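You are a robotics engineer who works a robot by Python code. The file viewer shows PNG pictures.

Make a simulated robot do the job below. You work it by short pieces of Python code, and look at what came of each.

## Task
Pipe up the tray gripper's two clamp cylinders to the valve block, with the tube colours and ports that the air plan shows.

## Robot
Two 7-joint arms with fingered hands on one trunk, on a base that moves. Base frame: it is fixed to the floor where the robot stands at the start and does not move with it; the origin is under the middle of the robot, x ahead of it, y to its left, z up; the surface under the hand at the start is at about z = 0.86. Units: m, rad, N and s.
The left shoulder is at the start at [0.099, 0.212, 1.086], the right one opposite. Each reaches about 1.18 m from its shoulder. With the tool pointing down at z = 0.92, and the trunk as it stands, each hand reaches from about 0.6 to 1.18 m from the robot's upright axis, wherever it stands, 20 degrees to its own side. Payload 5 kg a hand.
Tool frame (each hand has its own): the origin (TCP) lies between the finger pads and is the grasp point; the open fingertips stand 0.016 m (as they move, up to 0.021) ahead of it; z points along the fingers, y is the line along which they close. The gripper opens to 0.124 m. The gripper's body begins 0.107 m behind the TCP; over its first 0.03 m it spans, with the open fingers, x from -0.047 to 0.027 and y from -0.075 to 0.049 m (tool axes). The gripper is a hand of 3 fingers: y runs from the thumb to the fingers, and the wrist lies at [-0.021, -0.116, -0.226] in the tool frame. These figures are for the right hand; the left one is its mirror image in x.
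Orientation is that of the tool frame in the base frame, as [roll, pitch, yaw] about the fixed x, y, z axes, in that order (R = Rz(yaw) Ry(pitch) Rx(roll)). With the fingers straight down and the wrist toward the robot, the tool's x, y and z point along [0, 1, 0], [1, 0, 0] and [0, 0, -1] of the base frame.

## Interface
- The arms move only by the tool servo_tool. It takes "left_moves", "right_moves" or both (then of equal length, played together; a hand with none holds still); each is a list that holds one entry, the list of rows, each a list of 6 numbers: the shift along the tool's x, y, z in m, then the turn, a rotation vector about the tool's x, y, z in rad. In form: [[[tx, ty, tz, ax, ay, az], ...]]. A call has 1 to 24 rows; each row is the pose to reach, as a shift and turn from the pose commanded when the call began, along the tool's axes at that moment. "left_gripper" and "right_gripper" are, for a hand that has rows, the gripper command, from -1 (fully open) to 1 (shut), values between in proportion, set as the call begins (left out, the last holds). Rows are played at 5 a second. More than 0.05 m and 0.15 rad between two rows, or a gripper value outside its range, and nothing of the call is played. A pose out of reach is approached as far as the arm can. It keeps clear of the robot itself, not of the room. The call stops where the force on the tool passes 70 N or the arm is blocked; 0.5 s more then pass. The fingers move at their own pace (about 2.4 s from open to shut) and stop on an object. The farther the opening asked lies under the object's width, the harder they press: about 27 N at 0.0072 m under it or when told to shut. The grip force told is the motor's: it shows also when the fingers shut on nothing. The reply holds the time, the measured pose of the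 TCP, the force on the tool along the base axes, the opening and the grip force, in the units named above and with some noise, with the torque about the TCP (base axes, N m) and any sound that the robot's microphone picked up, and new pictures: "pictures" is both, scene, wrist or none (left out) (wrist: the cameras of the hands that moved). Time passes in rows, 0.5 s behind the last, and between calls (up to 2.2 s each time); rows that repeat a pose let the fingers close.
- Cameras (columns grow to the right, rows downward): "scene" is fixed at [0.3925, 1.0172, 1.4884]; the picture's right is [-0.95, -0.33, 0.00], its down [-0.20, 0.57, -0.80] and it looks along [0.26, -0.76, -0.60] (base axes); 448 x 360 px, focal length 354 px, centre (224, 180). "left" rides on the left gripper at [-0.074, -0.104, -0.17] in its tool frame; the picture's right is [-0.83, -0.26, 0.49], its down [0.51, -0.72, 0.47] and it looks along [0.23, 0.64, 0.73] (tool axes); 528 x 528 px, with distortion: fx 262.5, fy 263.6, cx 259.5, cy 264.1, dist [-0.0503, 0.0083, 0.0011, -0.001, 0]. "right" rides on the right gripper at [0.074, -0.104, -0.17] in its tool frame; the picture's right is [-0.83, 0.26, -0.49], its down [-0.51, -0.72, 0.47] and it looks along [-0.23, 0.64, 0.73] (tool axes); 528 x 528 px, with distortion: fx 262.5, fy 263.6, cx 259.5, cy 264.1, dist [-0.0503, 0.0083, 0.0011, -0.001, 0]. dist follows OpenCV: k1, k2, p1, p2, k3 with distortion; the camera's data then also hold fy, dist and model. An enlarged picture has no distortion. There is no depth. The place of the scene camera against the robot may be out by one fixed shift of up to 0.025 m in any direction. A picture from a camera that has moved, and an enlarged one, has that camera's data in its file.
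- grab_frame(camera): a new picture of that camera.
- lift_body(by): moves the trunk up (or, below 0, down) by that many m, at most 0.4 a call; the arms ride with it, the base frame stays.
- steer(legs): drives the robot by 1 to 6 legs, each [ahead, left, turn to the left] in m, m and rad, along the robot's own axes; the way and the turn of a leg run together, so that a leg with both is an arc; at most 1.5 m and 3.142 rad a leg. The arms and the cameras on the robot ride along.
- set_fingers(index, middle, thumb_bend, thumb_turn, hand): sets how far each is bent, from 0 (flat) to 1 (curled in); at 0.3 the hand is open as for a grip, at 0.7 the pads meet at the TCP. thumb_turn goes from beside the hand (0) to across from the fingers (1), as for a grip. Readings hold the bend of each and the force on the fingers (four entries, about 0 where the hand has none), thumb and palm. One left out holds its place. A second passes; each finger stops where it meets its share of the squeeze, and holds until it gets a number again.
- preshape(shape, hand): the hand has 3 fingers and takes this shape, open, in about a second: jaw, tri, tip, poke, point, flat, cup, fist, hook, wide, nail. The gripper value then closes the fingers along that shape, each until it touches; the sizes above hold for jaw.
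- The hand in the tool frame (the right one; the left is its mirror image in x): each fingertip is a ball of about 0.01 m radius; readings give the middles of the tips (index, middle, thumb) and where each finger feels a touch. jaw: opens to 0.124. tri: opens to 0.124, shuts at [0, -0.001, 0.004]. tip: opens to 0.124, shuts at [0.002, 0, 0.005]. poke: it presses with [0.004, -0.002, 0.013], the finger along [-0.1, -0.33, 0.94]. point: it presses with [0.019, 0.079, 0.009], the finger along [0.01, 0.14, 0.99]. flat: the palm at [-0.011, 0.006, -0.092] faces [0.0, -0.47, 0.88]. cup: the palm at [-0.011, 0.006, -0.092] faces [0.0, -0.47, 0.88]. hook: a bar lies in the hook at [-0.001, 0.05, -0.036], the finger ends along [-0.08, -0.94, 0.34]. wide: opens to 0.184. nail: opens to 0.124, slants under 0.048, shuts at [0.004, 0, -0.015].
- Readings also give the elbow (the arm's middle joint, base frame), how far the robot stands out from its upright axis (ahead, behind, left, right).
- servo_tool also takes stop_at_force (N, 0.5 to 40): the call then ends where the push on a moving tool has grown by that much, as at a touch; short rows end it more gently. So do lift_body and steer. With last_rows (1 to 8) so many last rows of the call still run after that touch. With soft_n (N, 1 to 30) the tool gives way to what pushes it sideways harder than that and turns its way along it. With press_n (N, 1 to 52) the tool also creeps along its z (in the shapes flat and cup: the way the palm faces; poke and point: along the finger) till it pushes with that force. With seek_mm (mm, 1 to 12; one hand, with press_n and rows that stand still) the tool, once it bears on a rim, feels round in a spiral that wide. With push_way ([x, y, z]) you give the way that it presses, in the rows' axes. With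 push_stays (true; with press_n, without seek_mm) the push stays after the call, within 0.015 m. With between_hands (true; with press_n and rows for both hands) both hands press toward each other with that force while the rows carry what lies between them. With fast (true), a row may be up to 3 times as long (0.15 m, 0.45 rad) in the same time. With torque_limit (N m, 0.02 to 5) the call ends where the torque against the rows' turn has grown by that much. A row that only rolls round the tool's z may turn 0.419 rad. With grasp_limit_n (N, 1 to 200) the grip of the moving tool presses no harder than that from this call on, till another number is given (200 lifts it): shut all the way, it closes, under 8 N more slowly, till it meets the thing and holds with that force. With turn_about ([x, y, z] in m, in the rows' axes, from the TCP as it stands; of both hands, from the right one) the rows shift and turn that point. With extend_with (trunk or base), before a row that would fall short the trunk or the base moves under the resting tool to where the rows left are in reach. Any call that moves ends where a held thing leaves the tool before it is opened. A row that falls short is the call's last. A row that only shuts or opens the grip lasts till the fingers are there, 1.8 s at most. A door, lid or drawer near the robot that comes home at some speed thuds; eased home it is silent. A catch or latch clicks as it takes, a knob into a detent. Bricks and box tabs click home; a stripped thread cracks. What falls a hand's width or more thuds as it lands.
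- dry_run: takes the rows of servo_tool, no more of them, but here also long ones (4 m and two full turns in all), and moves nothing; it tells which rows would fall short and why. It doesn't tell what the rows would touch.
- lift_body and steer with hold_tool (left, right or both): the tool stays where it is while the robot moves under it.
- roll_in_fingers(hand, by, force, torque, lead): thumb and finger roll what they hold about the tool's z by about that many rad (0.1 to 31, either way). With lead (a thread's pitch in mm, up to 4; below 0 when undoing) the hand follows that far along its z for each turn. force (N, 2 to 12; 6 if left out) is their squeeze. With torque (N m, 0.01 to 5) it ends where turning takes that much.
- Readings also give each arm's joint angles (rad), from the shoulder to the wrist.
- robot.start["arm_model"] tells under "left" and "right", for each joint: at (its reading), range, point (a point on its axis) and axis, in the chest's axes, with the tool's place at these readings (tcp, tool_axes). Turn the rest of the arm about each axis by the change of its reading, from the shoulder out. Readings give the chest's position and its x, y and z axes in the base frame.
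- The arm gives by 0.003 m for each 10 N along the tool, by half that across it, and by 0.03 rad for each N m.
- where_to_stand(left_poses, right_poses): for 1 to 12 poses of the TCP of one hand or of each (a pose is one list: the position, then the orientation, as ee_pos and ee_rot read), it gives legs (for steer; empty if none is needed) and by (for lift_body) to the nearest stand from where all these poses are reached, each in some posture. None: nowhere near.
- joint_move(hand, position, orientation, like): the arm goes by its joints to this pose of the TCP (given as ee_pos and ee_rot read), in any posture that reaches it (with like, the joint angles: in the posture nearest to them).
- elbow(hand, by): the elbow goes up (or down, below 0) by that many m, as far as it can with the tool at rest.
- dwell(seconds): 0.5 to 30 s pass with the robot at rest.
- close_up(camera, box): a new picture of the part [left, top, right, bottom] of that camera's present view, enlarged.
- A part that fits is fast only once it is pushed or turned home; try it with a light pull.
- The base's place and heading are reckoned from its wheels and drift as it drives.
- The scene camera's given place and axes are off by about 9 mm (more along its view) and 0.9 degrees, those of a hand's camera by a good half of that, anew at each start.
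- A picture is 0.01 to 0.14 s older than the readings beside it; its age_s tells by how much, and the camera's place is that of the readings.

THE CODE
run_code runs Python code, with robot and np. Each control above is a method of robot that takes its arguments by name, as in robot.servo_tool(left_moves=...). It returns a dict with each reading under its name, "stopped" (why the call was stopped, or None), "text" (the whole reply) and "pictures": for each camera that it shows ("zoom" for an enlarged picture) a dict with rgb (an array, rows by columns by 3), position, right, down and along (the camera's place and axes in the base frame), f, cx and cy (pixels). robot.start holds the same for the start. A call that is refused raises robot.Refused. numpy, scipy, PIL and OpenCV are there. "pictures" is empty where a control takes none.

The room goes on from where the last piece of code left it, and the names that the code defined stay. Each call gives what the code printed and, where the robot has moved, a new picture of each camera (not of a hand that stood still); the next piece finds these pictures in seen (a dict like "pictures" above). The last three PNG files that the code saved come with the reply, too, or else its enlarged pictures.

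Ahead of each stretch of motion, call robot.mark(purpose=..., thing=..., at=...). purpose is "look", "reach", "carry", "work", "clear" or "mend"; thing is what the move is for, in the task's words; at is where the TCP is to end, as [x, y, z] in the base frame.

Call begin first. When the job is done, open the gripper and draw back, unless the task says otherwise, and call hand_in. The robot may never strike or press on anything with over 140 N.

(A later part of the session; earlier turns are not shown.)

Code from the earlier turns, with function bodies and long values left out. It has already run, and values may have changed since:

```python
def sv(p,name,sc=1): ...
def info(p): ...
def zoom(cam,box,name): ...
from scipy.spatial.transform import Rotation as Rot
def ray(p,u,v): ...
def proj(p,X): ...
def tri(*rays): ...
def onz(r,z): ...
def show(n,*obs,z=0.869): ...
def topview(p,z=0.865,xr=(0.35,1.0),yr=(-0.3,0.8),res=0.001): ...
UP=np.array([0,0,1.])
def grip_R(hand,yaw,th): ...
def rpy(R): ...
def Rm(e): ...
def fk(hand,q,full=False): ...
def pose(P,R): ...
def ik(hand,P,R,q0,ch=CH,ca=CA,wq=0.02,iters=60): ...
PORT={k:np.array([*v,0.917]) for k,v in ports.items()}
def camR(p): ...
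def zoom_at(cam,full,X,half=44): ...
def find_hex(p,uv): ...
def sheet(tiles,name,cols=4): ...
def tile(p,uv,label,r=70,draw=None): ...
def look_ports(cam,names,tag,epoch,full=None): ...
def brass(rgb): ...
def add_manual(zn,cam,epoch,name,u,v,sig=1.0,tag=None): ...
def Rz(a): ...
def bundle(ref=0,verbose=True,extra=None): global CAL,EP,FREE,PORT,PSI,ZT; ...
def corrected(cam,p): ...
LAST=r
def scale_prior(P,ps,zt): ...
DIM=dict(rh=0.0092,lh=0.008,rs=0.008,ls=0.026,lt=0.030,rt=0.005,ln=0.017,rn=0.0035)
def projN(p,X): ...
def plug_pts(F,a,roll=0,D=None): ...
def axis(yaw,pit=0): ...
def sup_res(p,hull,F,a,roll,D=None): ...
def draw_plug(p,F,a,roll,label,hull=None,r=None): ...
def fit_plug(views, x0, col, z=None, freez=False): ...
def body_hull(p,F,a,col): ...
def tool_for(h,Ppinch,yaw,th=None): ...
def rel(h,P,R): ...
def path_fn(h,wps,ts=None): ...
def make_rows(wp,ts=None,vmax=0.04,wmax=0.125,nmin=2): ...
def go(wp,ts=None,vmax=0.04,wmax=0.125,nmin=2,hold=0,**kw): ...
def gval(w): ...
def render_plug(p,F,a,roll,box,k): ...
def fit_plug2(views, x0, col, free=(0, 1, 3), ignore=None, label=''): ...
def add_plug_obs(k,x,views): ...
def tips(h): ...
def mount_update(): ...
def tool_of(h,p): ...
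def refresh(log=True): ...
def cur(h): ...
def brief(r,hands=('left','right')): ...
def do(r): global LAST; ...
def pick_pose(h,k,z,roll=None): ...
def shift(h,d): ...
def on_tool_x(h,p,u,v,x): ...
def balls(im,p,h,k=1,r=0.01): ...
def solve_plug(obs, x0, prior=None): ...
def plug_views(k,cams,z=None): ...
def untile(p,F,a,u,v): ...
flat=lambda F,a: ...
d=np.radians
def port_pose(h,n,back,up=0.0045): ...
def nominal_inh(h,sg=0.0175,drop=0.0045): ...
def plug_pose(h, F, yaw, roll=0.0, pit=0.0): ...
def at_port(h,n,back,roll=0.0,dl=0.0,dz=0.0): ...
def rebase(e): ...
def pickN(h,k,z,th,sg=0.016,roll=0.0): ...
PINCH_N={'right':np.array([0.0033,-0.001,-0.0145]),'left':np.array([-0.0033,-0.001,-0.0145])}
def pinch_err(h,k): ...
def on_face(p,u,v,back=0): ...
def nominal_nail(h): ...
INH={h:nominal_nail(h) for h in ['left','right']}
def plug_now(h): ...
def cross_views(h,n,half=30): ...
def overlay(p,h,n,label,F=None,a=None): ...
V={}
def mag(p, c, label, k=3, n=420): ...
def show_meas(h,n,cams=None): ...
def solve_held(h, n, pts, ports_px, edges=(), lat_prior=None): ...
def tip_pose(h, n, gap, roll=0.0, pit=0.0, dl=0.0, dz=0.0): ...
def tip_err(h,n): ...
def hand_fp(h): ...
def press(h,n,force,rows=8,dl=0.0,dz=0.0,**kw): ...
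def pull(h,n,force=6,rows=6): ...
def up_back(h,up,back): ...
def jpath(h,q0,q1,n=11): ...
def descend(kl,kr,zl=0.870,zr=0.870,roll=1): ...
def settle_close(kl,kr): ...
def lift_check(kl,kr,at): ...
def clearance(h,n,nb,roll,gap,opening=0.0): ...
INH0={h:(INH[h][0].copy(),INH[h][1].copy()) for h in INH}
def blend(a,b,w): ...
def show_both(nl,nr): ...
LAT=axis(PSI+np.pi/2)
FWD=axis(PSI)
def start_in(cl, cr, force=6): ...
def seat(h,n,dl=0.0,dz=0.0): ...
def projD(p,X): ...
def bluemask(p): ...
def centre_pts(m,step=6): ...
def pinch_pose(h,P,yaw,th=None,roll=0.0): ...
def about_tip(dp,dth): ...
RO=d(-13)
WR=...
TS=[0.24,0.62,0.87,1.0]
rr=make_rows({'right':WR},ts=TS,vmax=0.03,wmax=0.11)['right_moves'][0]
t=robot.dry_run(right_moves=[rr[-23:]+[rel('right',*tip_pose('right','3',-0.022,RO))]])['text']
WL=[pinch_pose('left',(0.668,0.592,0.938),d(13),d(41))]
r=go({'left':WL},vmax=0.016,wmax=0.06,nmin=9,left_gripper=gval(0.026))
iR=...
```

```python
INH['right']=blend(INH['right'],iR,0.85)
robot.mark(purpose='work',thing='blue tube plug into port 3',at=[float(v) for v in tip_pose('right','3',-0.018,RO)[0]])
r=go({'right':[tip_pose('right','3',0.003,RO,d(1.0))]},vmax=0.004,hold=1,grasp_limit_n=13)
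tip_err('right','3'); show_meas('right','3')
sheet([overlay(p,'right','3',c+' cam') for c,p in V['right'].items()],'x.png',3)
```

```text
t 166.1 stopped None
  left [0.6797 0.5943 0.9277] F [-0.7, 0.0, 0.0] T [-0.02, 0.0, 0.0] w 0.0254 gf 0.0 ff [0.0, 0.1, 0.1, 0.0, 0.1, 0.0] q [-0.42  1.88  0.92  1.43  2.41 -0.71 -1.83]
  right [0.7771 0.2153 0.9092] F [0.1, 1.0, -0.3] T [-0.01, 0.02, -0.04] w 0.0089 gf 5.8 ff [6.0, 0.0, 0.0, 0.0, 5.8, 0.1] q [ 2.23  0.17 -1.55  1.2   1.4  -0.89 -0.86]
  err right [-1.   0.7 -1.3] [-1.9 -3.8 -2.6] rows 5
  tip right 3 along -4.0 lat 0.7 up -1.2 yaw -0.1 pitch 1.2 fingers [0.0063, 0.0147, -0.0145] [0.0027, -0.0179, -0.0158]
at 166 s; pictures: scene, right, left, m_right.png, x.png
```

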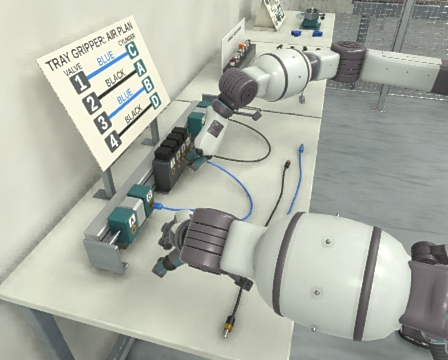

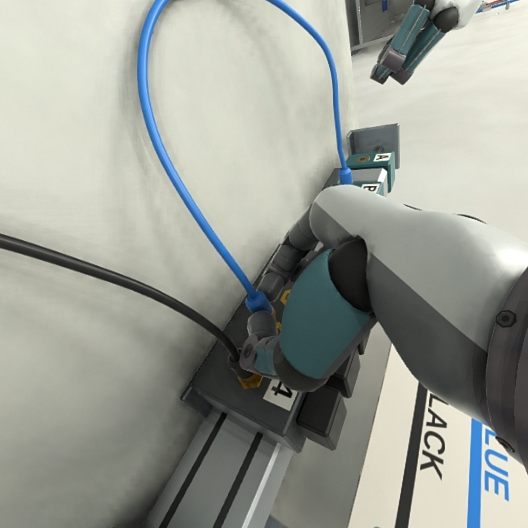

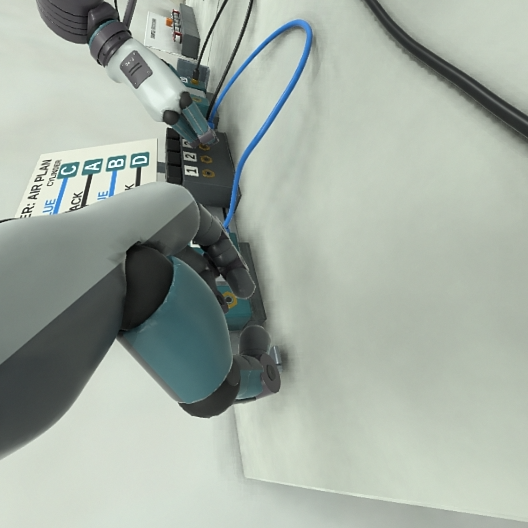

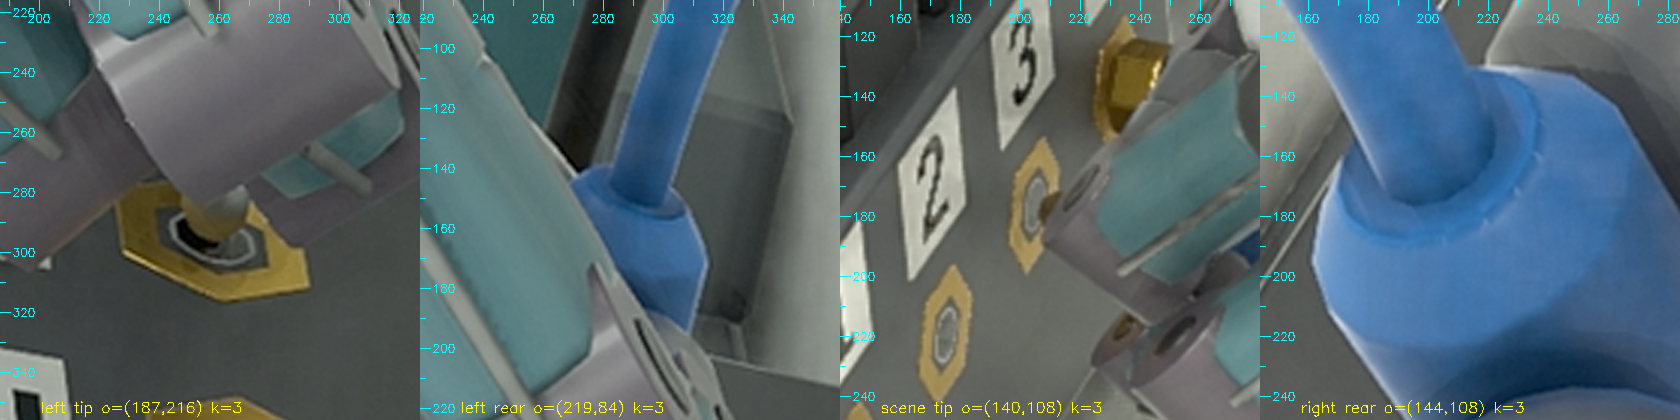

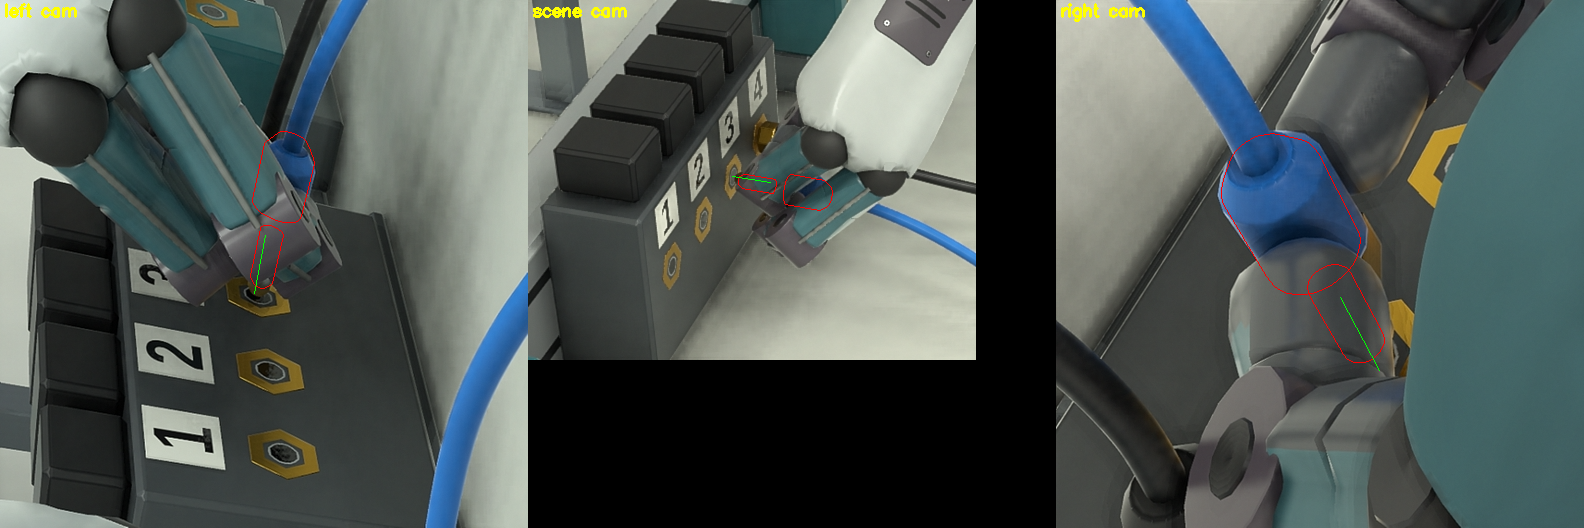

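```python
r=go({'right':[shift('right',FWD*0.012)]},vmax=0.0022,stop_at_force=6.5)
e=tip_err('right','3'); hand_fp('right')
V['right']=cross_views('right','3'); sheet([overlay(p,'right','3',c+' cam') for c,p in V['right'].items()],'x.png',3)
```

```text
t 168.2 stopped None
  left [0.6793 0.5944 0.928 ] F [0.6, 0.6, 0.4] T [-0.02, 0.01, 0.01] w 0.0254 gf 0.0 ff [0.0, 0.0, 0.0, 0.1, 0.1, 0.0] q [-0.42  1.88  0.92  1.43  2.41 -0.71 -1.83]
  right [0.7882 0.2147 0.9115] F [-5.2, 0.4, -0.4] T [0.01, -0.03, -0.03] w 0.0088 gf 12.3 ff [9.9, 0.1, 0.0, 0.0, 10.0, 0.0] q [ 2.22  0.16 -1.54  1.16  1.42 -0.89 -0.9 ]
  err right [-0.9 -1.3  2.3] [-0.1 -2.4 -0.8] rows 8
  tip right 3 along 7.0 lat -0.6 up 1.1 yaw -0.2 pitch 1.3 fingers [0.0067, 0.0133, -0.0139] [0.0033, -0.0184, -0.0158]
  F along -5.2 lat 0.7 up -0.4
at 168 s; pictures: scene, right, x.png
```

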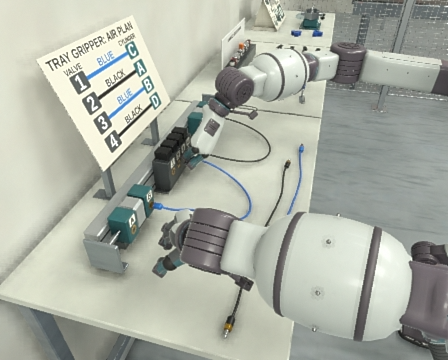

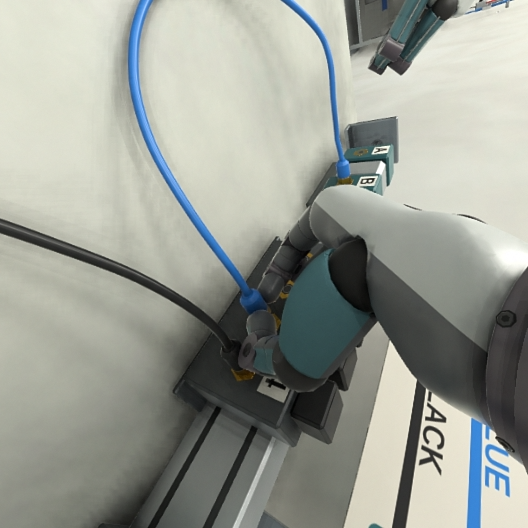

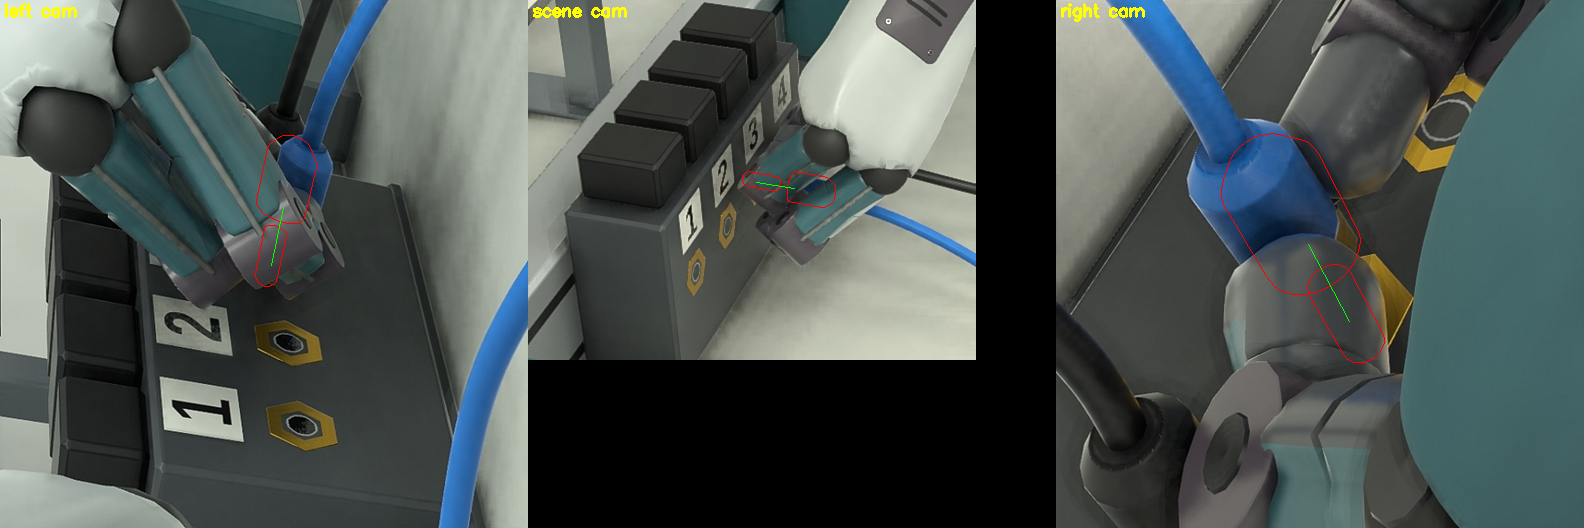

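```python
pl_,pr_=V['right']['left'],V['right']['right']
sheet([mag(pl_,np.array([305,165]),'left rear')[0],mag(pr_,np.array([185,160]),'right rear')[0],mag(pr_,np.array([275,235]),'right nut')[0]],'m.png',3)
```

```text
at 168 s; pictures: m.png
```

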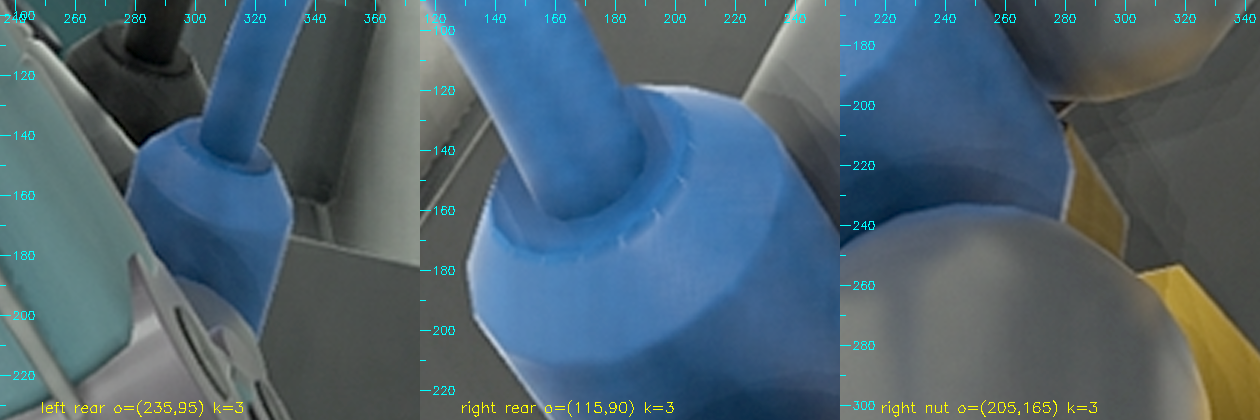

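```python
sh=np.array([4.3,2.5]); pp=tuple(projN(V['right']['left'],PORT['3'])+sh)
b=find_hex(V['right']['left'],projN(V['right']['left'],PORT['2'])); sh=b[1]-projN(V['right']['left'],PORT['2']); print(sh); pp=tuple(projN(V['right']['left'],PORT['3'])+sh)
iR2=solve_held('right','3',[('left',-0.029,235+228/3,95+149/3),('right',-0.029,115+172/3,90+175/3)],{'left':pp},edges=[('left',235+290/3,95+235/3),('left',235+262/3,95+340/3),('left',235+128/3,95+195/3),('right',115+365/3,90+140/3),('right',205+222/3,165+125/3),('right',115+55/3,90+320/3),('right',115+125/3,90+418/3)])
```

```text
[4.4204 2.6358]
 shift left [4.4 2.6]
right tip rel port: along 5.3 lat 1.0 up -0.3 mm; yaw err 2.9 pitch 4.4 [ 0.4  -0.45  0.38  0.62 -0.08  0.03 -0.12  0.11  0.11  0.27  0.44  0.94
  0.84  0.32  0.71  0.9 ]
 in hand [-0.0013 -0.0012  0.0002] [-0.8282  0.0115  0.5604] tips s [np.float64(-14.4), np.float64(-13.0)]
at 168 s; pictures: x_right.png
```

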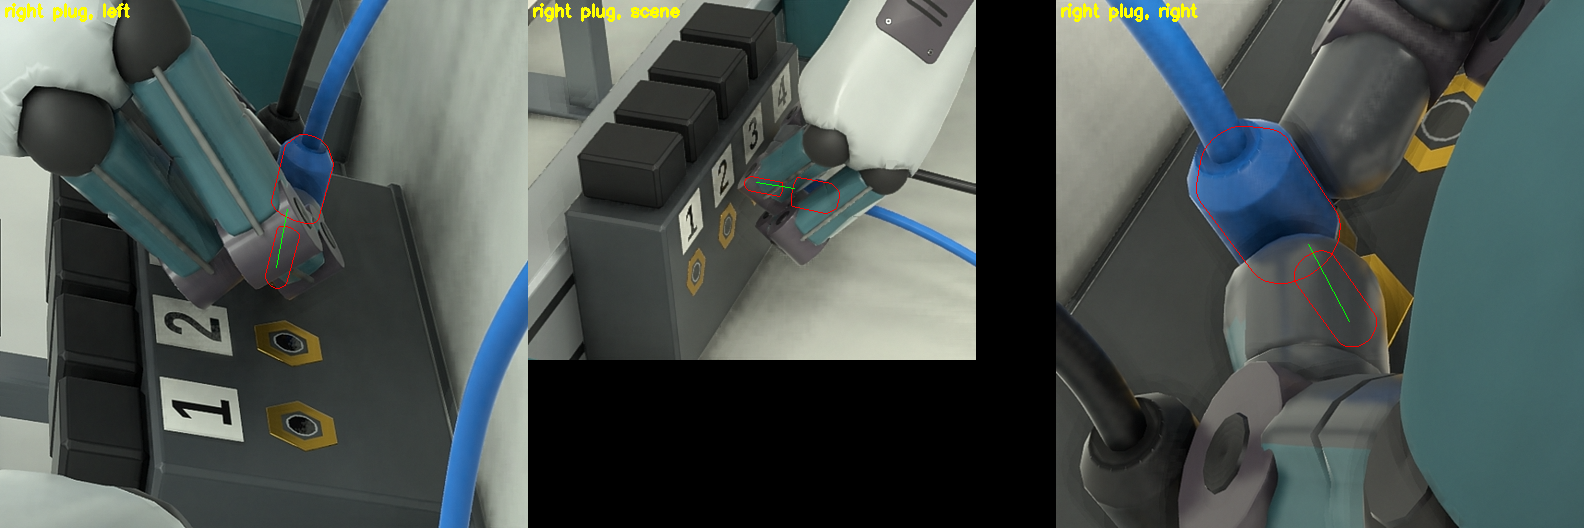

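```python
INH['right']=iR2
robot.mark(purpose='mend',thing='blue plug slipping in the pinch at port 3',at=[float(v) for v in shift('right',-FWD*0.004-UP*0.005)[0]])
r=go({'right':[shift('right',-FWD*0.002)]},hold=3)
tip_err('right','3'); hand_fp('right')
V['right']=cross_views('right','3'); sheet([overlay(p,'right','3',c+' cam') for c,p in V['right'].items()],'x.png',3)
```

```text
t 169.4 stopped None
  left [0.6796 0.5944 0.9277] F [-0.6, -1.0, -0.8] T [0.0, 0.01, -0.04] w 0.0254 gf 0.2 ff [0.0, 0.1, 0.0, 0.0, 0.0, 0.0] q [-0.42  1.88  0.92  1.43  2.41 -0.71 -1.83]
  right [0.788  0.2146 0.9111] F [-0.5, -0.9, 1.3] T [-0.03, 0.01, 0.02] w 0.009 gf 5.6 ff [4.8, 0.0, 0.0, 0.0, 5.3, 0.1] q [ 2.22  0.16 -1.54  1.16  1.41 -0.89 -0.9 ]
  err right [ 1.8 -0.  -0.4] [-0.2 -0.6 -0.8] rows 5
  tip right 3 along 5.1 lat 0.9 up -0.7 yaw 2.8 pitch 4.4 fingers [0.0067, 0.0133, -0.0139] [0.003, -0.0177, -0.0156]
  F along -0.6 lat -0.9 up 1.3
at 169 s; pictures: scene, x.png
```

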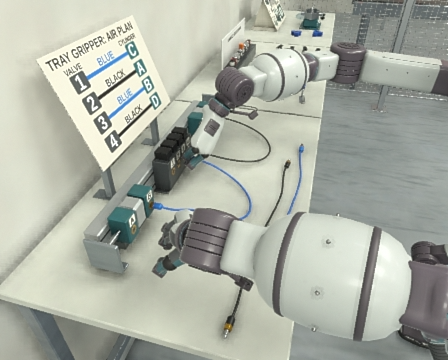

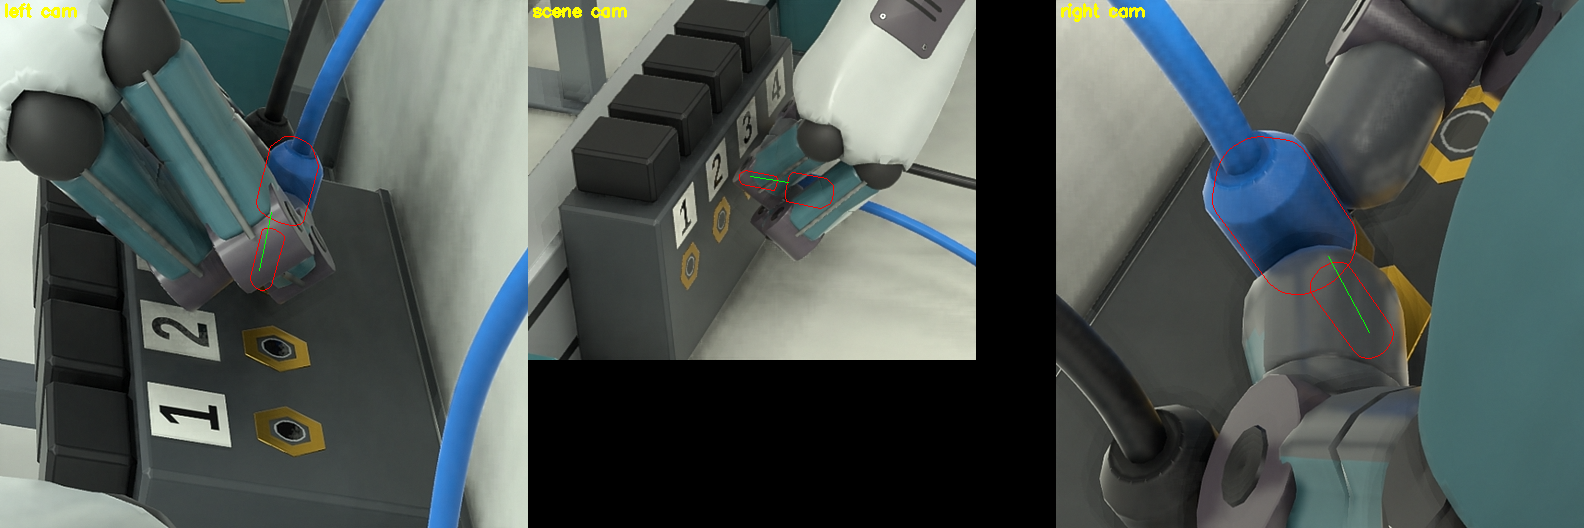

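```python
P,R=cur('right'); Fp=P+R@INH['right'][0]; ap=R@INH['right'][1]; G=Fp-ap*0.0178
RO=d(-20); PC={'right':np.array([0.0045,-0.002,-0.015]),'left':np.array([-0.0045,-0.002,-0.015])}
def centred(h,off,th):
    m=1 if h=='right' else -1; a=np.array([-np.cos(th)*m,0,np.sin(th)]); dn=np.array([np.sin(th)*m,0,np.cos(th)])
    return PC[h]+a*0.0178+dn*off,a
INH['right']=centred('right',0.0015,d(39))
Wg=plug_pose('right',G+ap*0.0178,PSI+d(1.5),RO,d(3))
Rg=Wg[1]; Pg=G-Rg@(INH['right'][0]-INH['right'][1]*0.0178); Wg=(Pg,Rg)
print('move of pinch',(Pg+Rg@PC['right']-(P+R@PC['right']))*1000, np.degrees(Rot.from_matrix(Rg@R.T).as_rotvec()))
print(clearance('right','3','4',RO,-0.019),clearance('right','3','4',RO,-0.005,0.005))
print(robot.dry_run(right_moves=[[rel('right',*Wg),rel('right',*tip_pose('right','3',-0.024,RO))]])['text'])
```

```text
move of pinch [-3.6217 -1.4057 -8.1573] [-6.539  -3.8315  0.2856]
{'thumb': 4.6, 'thumb2': 8.4, 'thhub': 4.3} {'thumb': 3.7, 'thumb2': 12.2, 'thhub': 10.1}
every row is in reach
right fingertips at the last pose, as now bent (base frame): [[0.791, 0.229, 0.908], [0.77, 0.231, 0.967], [0.794, 0.201, 0.922]]
at 169 s; pictures: scene
```

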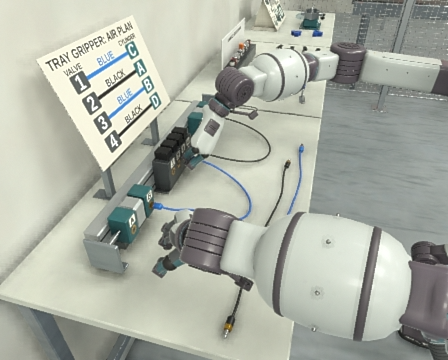

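```python
print(Wg, cur('right'), INH)
```

```text
(array([0.785 , 0.2123, 0.9037]), array([[-0.7224, -0.0678,  0.6881],
       [-0.282 ,  0.9376, -0.2036],
       [-0.6313, -0.3411, -0.6965]])) (array([0.788 , 0.2146, 0.9111]), array([[-0.7652, -0.0821,  0.6385],
       [-0.2073,  0.9704, -0.1237],
       [-0.6095, -0.2271, -0.7596]])) {'left': (array([ 0.0064, -0.002 , -0.0009]), array([ 0.7959, -0.0137,  0.6052])), 'right': (array([-0.0084, -0.002 , -0.0026]), array([-0.7771,  0.    ,  0.6293]))}
at 169 s; pictures: none, as the robot has not moved
```

```python
show_meas('right','3')
for c in ['scene','left','right']:
    p=robot.grab_frame(camera=c)['pictures'][c]; FULL_=p
    from PIL import Image
    Image.fromarray(np.asarray(p['rgb']).astype(np.uint8)).save('f_'+c+'.png')
a=[np.asarray(Image.open('f_'+c+'.png')) for c in ['left','right']]
Image.fromarray(np.hstack(a)).save('lr.png')
show_meas('right','3')
print(LAST['text'])
print(PC, PINCH_N, DIM, INH0)
```

```text
time_s: 169.4
left_ee_pos: [0.6794, 0.5963, 0.9294]
left_ee_rot: [3.132, -0.716, 0.231]
left_ft_force: [-0.6, -1.0, -0.8]
left_mean force: [0.12, 0.21, 0.3]
left_ft_torque: [0.0, 0.01, -0.04]
left_grip_width: 0.0254
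left_gripper_force: 0.2
left_shape: nail
left_bend: [0.72, 0.93, 0.5, 1.0]
left_finger forces: [0.0, 0.1, 0.0, 0.0, 0.0, 0.0]
left_fingertips: [[-0.0046, 0.0231, -0.0151], [0.0126, -0.0039, -0.0571], [-0.0034, -0.0234, -0.0162]]
left_joint angles: [-0.419, 1.876, 0.923, 1.433, 2.409, -0.712, -1.833]
left_elbow: [0.0841, 0.6897, 1.1586]
right_ee_pos: [0.7889, 0.2153, 0.9117]
right_ee_rot: [-2.853, 0.653, -2.878]
right_ft_force: [-0.5, -0.9, 1.3]
right_mean force: [-0.55, -0.41, 1.46]
right_ft_torque: [-0.03, 0.01, 0.02]
right_grip_width: 0.009
right_gripper_force: 5.6
right_shape: nail
right_bend: [0.74, 1.0, 0.5, 1.0]
right_finger forces: [4.8, 0.0, 0.0, 0.0, 5.3, 0.1]
right_fingertips: [[0.0067, 0.0133, -0.0139], [-0.0139, -0.0023, -0.0709], [0.003, -0.0177, -0.0156]]
right_touch: [[0.0027, 0.0062, -0.0072], -, [0.0016, -0.0096, -0.0061]]
right_joint angles: [2.222, 0.157, -1.541, 1.159, 1.414, -0.894, -0.897]
right_elbow: [0.4061, -0.2177, 1.1028]
right joints allow a turn about the tool's z of: [3.491, -1.222]
trunk travel left (down, up): [-0.278, 0.285]
robot x, y, heading: [-0.1693, 0.0302, 0.006]
stands out: [0.97, 0.297, 0.776, 0.332]
chest position: [-0.0888, 0.0299, 1.103]
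chest axes: [[0.81, 0.0018, -0.5864], [-0.0022, 1.0, 0.0], [0.5864, 0.0012, 0.81]]
{'right': array([ 0.0045, -0.002 , -0.015 ]), 'left': array([-0.0045, -0.002 , -0.015 ])} {'right': array([ 0.0033, -0.001 , -0.0145]), 'left': array([-0.0033, -0.001 , -0.0145])} {'rh': 0.0087, 'lh': 0.008, 'rs': 0.0075, 'ls': 0.025, 'lt': 0.029, 'rt': 0.0048, 'ln': 0.018, 'rn': 0.0035} {'left': (array([ 0.0065, -0.0017, -0.0004]), array([ 0.7886, -0.0119,  0.6147])), 'right': (array([-0.0065, -0.0019,  0.0004]), array([-0.7898,  0.0183,  0.6131]))}
at 169 s; pictures: f_right.png, lr.png, m_right.png
```

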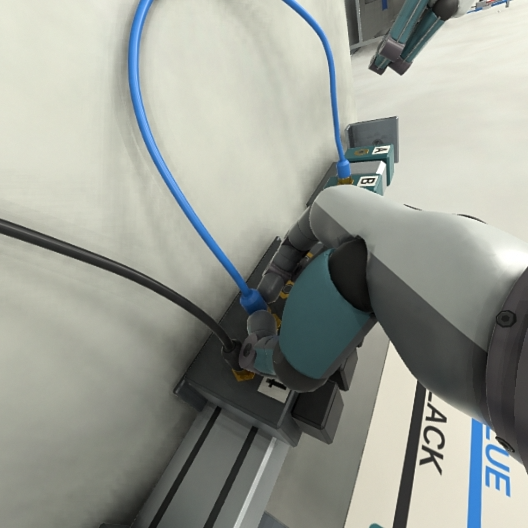

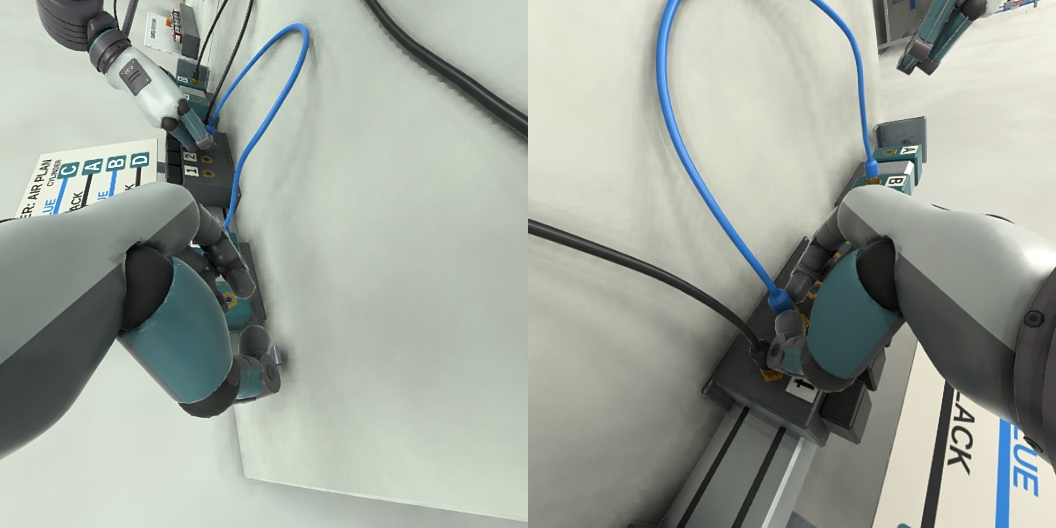

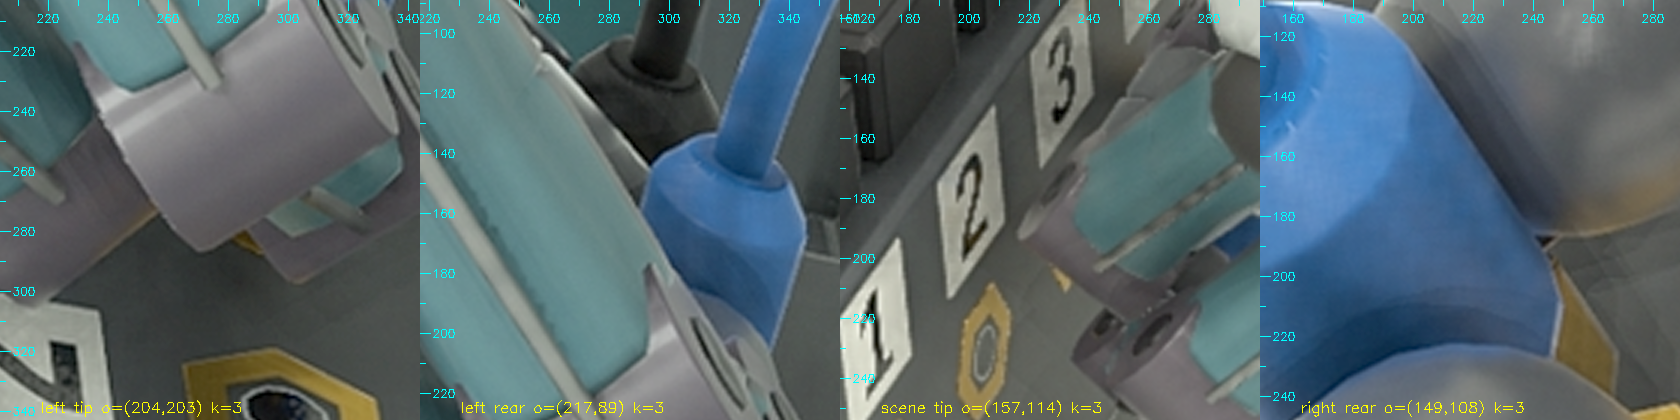

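```python
robot.mark(purpose='mend',thing='blue tube plug at port 3 (grip it deeper)',at=[float(v) for v in Wg[0]])
P0,R0=cur('right')
r=go({'right':[(P0,R0),Wg]},ts=[0.3,1.0],vmax=0.004,nmin=5,right_gripper=gval(0.021),stop_at_force=4)
print(r['right_fingertips'],r['right_grip_width'],r.get('right_touch'))
show_meas('right','3')
```

```text
t 171.6 stopped None
  left [0.6795 0.5945 0.9281] F [0.4, 1.1, 0.3] T [0.03, 0.02, 0.01] w 0.0254 gf 0.1 ff [0.0, 0.0, 0.1, 0.0, 0.1, 0.0] q [-0.4   1.87  0.92  1.44  2.4  -0.72 -1.82]
  right [0.7849 0.214  0.9028] F [0.0, 0.3, 0.9] T [-0.02, -0.01, -0.01] w 0.0211 gf 0.2 ff [0.0, 0.0, 0.0, 0.1, 0.4, 0.1] q [ 2.27  0.14 -1.62  1.19  1.35 -0.91 -0.86]
  err right [-0.1  1.8 -1. ] [-1.7  3.7  5.9] rows 5
[[0.0046, 0.0208, -0.0141], [-0.013, -0.0041, -0.0566], [0.0029, -0.0217, -0.0162]] 0.0211 [None, None, [0.0054, -0.0341, -0.011]]
at 172 s; pictures: scene, right, m_right.png
```

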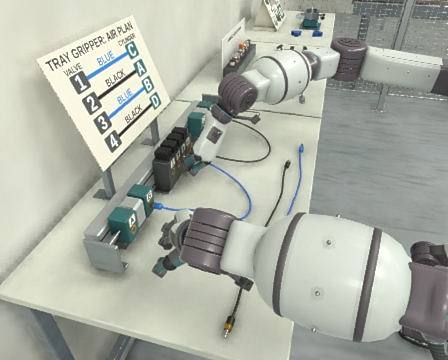

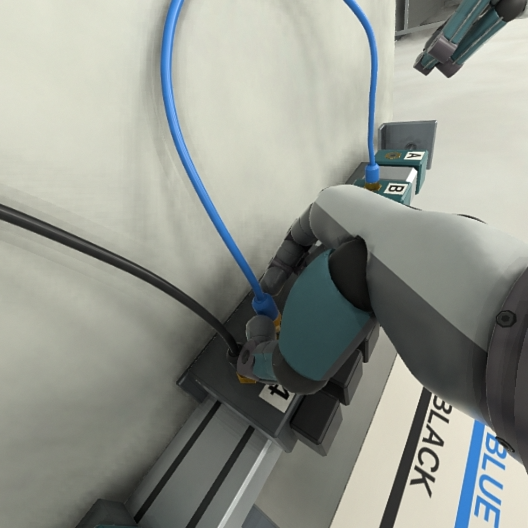

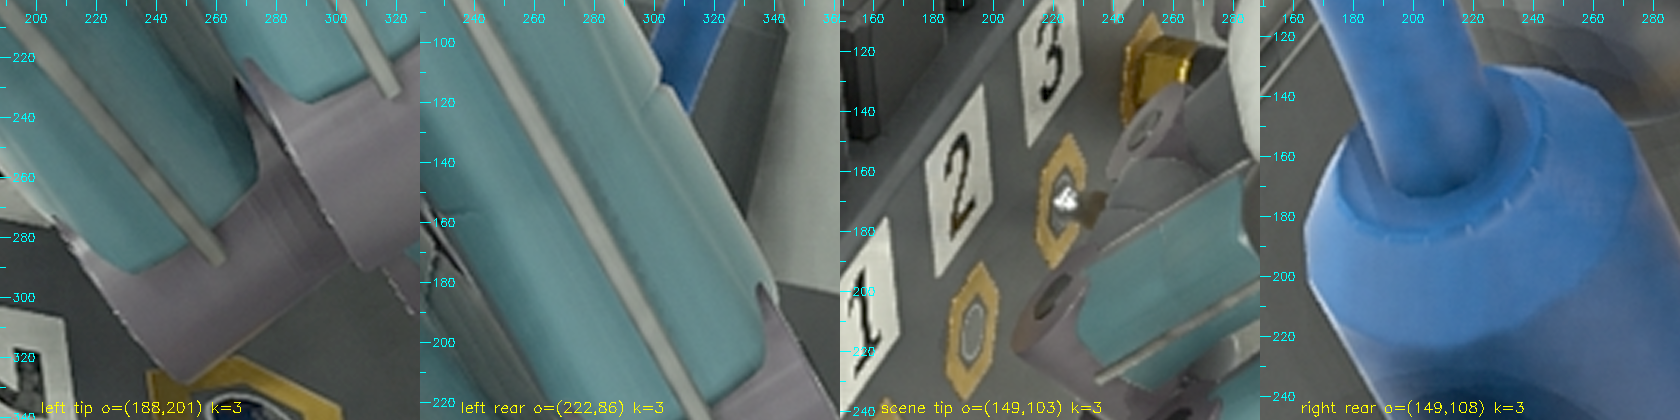

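```python
sheet([overlay(p,'right','3',c) for c,p in V['right'].items()],'x.png',3)
T=tips('right'); print(np.round([(np.array([(t-PORT['3'])@axis(PSI),(t-PORT['3'])@axis(PSI+np.pi/2),t[2]-PORT['3'][2]])*1000) for t in T],1))
tip_err('right','3')
z=robot.close_up(camera='right',box=[215,265,303,353])
```

```text
[[-30.4  22.5 -11.5]
 [-45.6  13.8  37.8]
 [-29.9 -16.5   5.6]]
  tip right 3 along 5.3 lat 2.0 up -2.6 yaw 1.8 pitch 2.8 fingers [0.0046, 0.0208, -0.0141] [0.0029, -0.0217, -0.0162]
at 172 s; pictures: x.png
```

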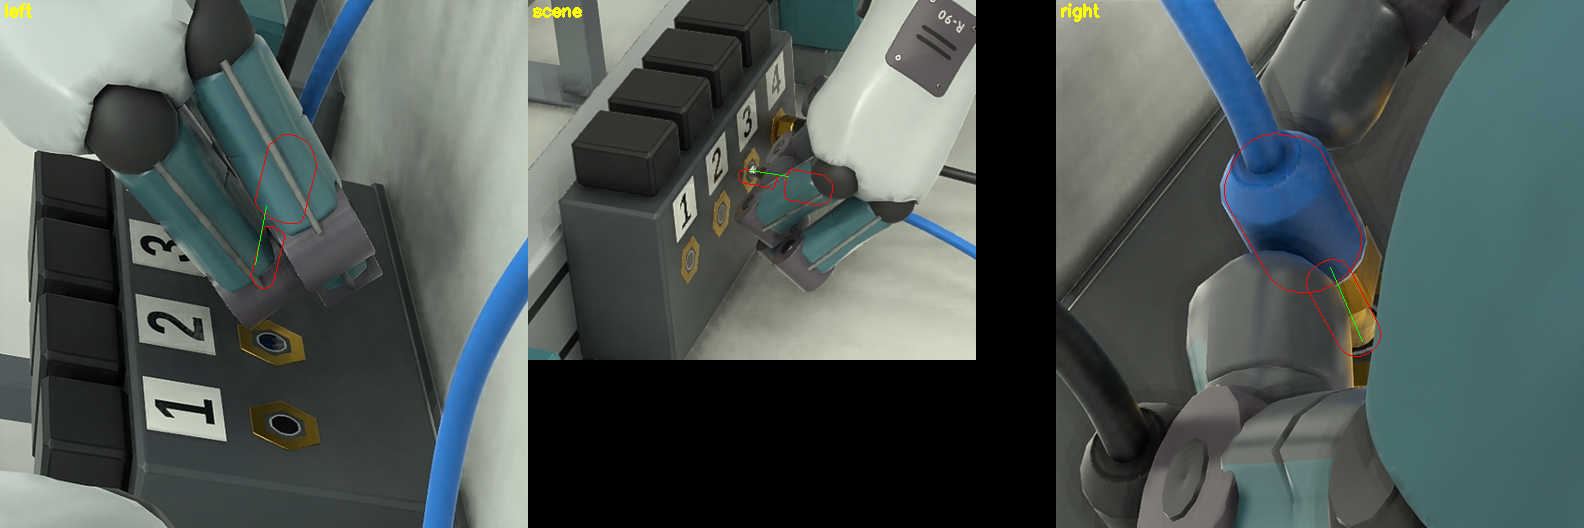

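```python
r=go({'right':[shift('right',[0,0,0])]},hold=3,right_gripper=1.0,grasp_limit_n=12)
print(r['right_fingertips'],r['right_grip_width'],r.get('right_touch')); hand_fp('right'); tip_err('right','3')
V['right']=cross_views('right','3')
sheet([overlay(p,'right','3',c) for c,p in V['right'].items()],'x.png',3)
```

```text
t 174.2 stopped None
  left [0.6796 0.5942 0.9277] F [0.2, 0.6, 0.3] T [-0.01, 0.01, 0.01] w 0.0254 gf 0.1 ff [0.1, 0.0, 0.0, 0.0, 0.1, 0.0] q [-0.41  1.87  0.92  1.44  2.4  -0.72 -1.83]
  right [0.7848 0.214  0.9029] F [0.7, -1.0, 0.7] T [0.01, -0.01, -0.04] w 0.01 gf 12.0 ff [8.6, 0.1, 0.0, 0.0, 10.6, 0.0] q [ 2.27  0.14 -1.62  1.19  1.35 -0.91 -0.86]
  err right [-0.1  0.   0.1] [ 2.   1.4 -1.2] rows 5
[[0.0061, 0.0135, -0.0148], [-0.011, -0.0029, -0.0721], [0.0031, -0.0183, -0.0166]] 0.01 [[0.005, 0.0065, -0.0164], None, [0.0029, -0.0102, -0.0143]]
  F along 0.6 lat -1.0 up 0.7
  tip right 3 along 5.2 lat 2.0 up -2.5 yaw 1.8 pitch 2.7 fingers [0.0061, 0.0135, -0.0148] [0.0031, -0.0183, -0.0166]
at 174 s; pictures: scene, right, x.png
```

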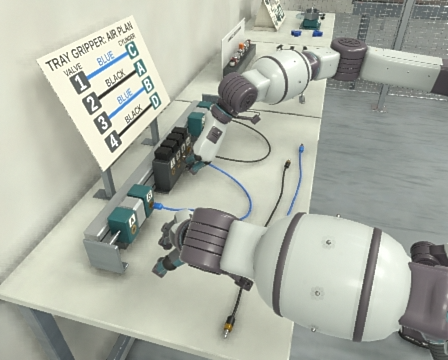

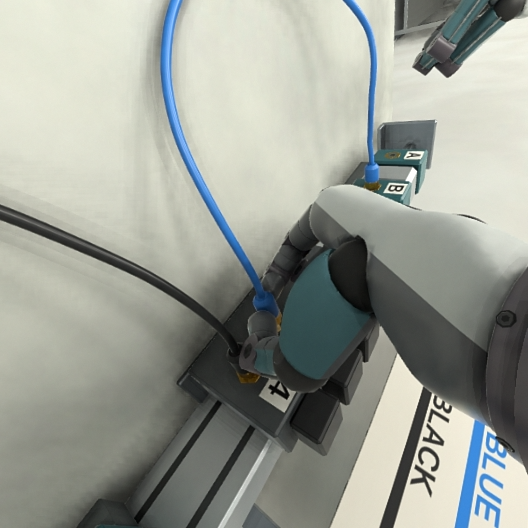

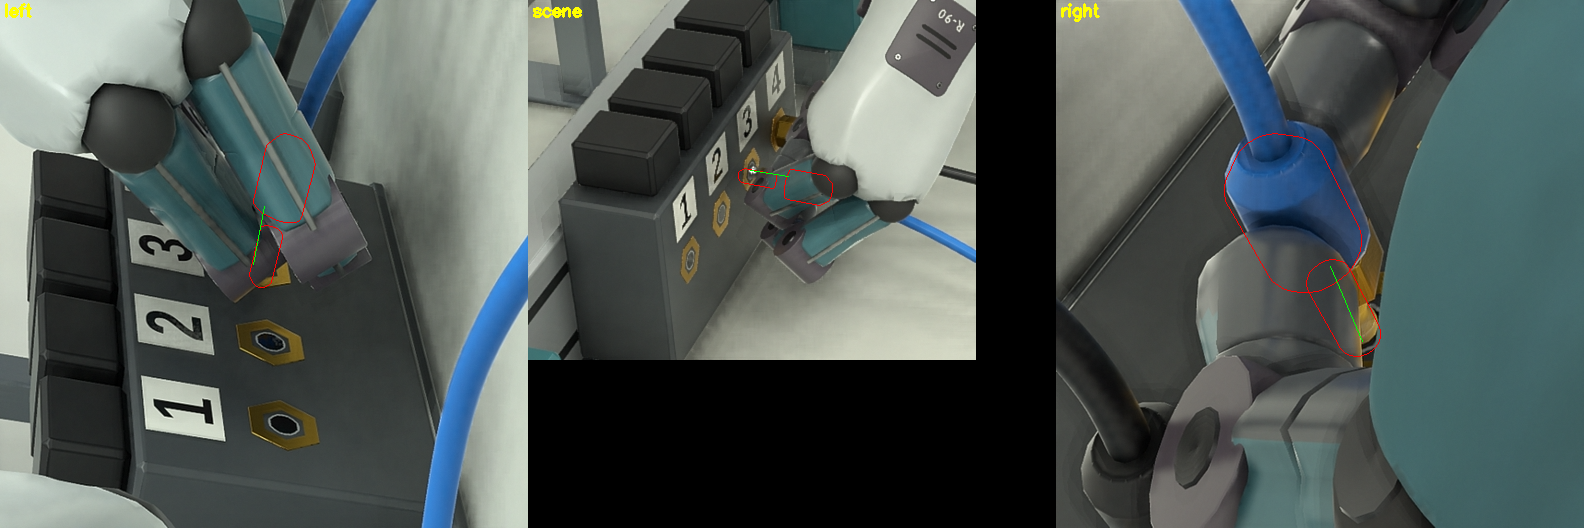

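```python
def rp(X,n): 
    T=np.array(X)-PORT[n]; return np.round(np.array([T@axis(PSI),T@axis(PSI+np.pi/2),T[2]])*1000,1)
P,R=cur('right'); tc=(np.array(r['right_touch'][0])+np.array(r['right_touch'][2]))/2
print('touch centre',tc,rp(P+R@tc,'3'))
W=tip_pose('right','3',-0.006,RO); print(rp(W[0]+W[1]@tc,'3'), rp(W[0],'3'),rp(P,'3'), np.degrees(Rot.from_matrix(W[1]@R.T).as_rotvec()))
show_meas('right','3')
print(clearance('right','3','4',RO,-0.018))
```

```text
touch centre [ 0.004  -0.0019 -0.0154] [-30.4   1.7  -2.3]
[-29.6   0.9   1.9] [-16.9  -0.6  -7.6] [-17.2   0.6 -11.2] [-0.29    2.6953 -1.7652]
{'thumb': 4.7, 'thumb2': 8.4, 'thhub': 4.5}
at 174 s; pictures: m_right.png
```

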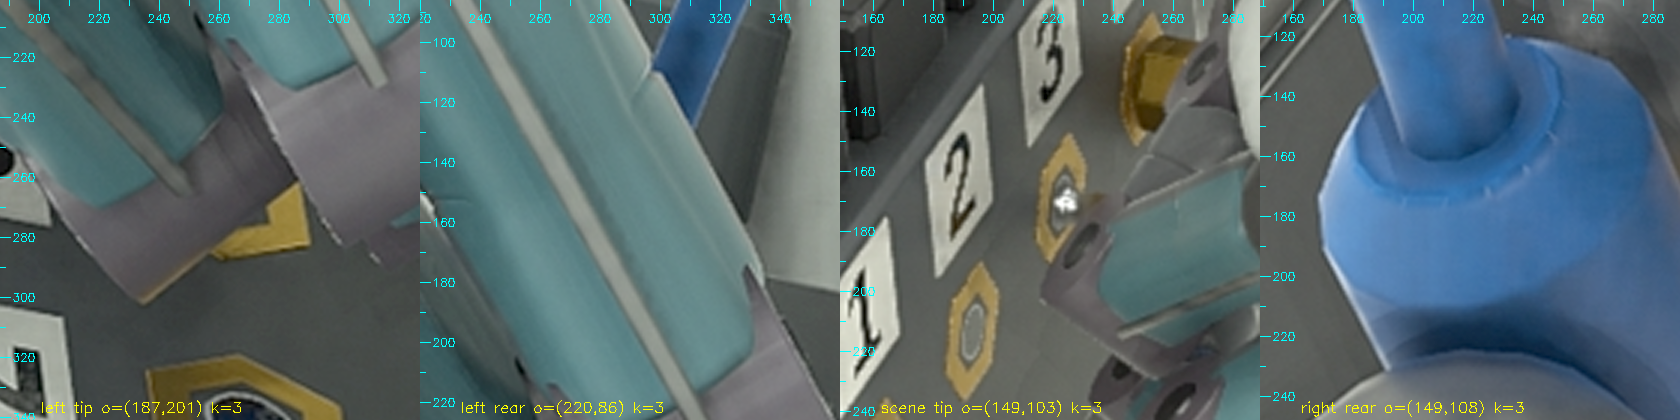

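```python
robot.mark(purpose='work',thing='blue tube plug into port 3',at=[float(v) for v in cur('right')[0]+FWD*0.013])
side=LAT*(-0.0012)+UP*0.0022
r=go({'right':[shift('right',side+FWD*0.0005),shift('right',side+FWD*0.004)]},ts=[0.5,1.0],vmax=0.002,stop_at_force=7,grasp_limit_n=16)
hand_fp('right'); print(r['right_fingertips'],r['right_grip_width'],r.get('right_touch'))
P,R=cur('right'); tc=(np.array(r['right_touch'][0])+np.array(r['right_touch'][2]))/2
print('touch centre',tc,rp(P+R@tc,'3'))
show_meas('right','3')
```

```text
t 175.4 stopped None
  left [0.6796 0.5945 0.9276] F [0.5, -0.1, -0.5] T [0.01, 0.02, 0.02] w 0.0254 gf 0.1 ff [0.1, 0.1, 0.0, 0.0, 0.0, 0.0] q [-0.41  1.87  0.92  1.44  2.4  -0.72 -1.82]
  right [0.7884 0.2136 0.9052] F [-3.7, -0.5, -2.7] T [-0.03, -0.02, -0.02] w 0.01 gf 15.8 ff [14.8, 0.0, 0.0, 0.0, 14.9, 0.0] q [ 2.27  0.13 -1.62  1.18  1.35 -0.92 -0.87]
  err right [-0.5  0.5  0.1] [0.6 1.8 0.4] rows 4
  F along -3.7 lat -0.3 up -2.7
[[0.0061, 0.0135, -0.0148], [-0.011, -0.0029, -0.0721], [0.0031, -0.0183, -0.0166]] 0.01 [[0.0054, 0.0053, -0.0156], None, [0.0025, -0.0103, -0.0134]]
touch centre [ 0.004  -0.0025 -0.0145] [-26.3   0.2  -0.4]
at 175 s; pictures: scene, m_right.png
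```

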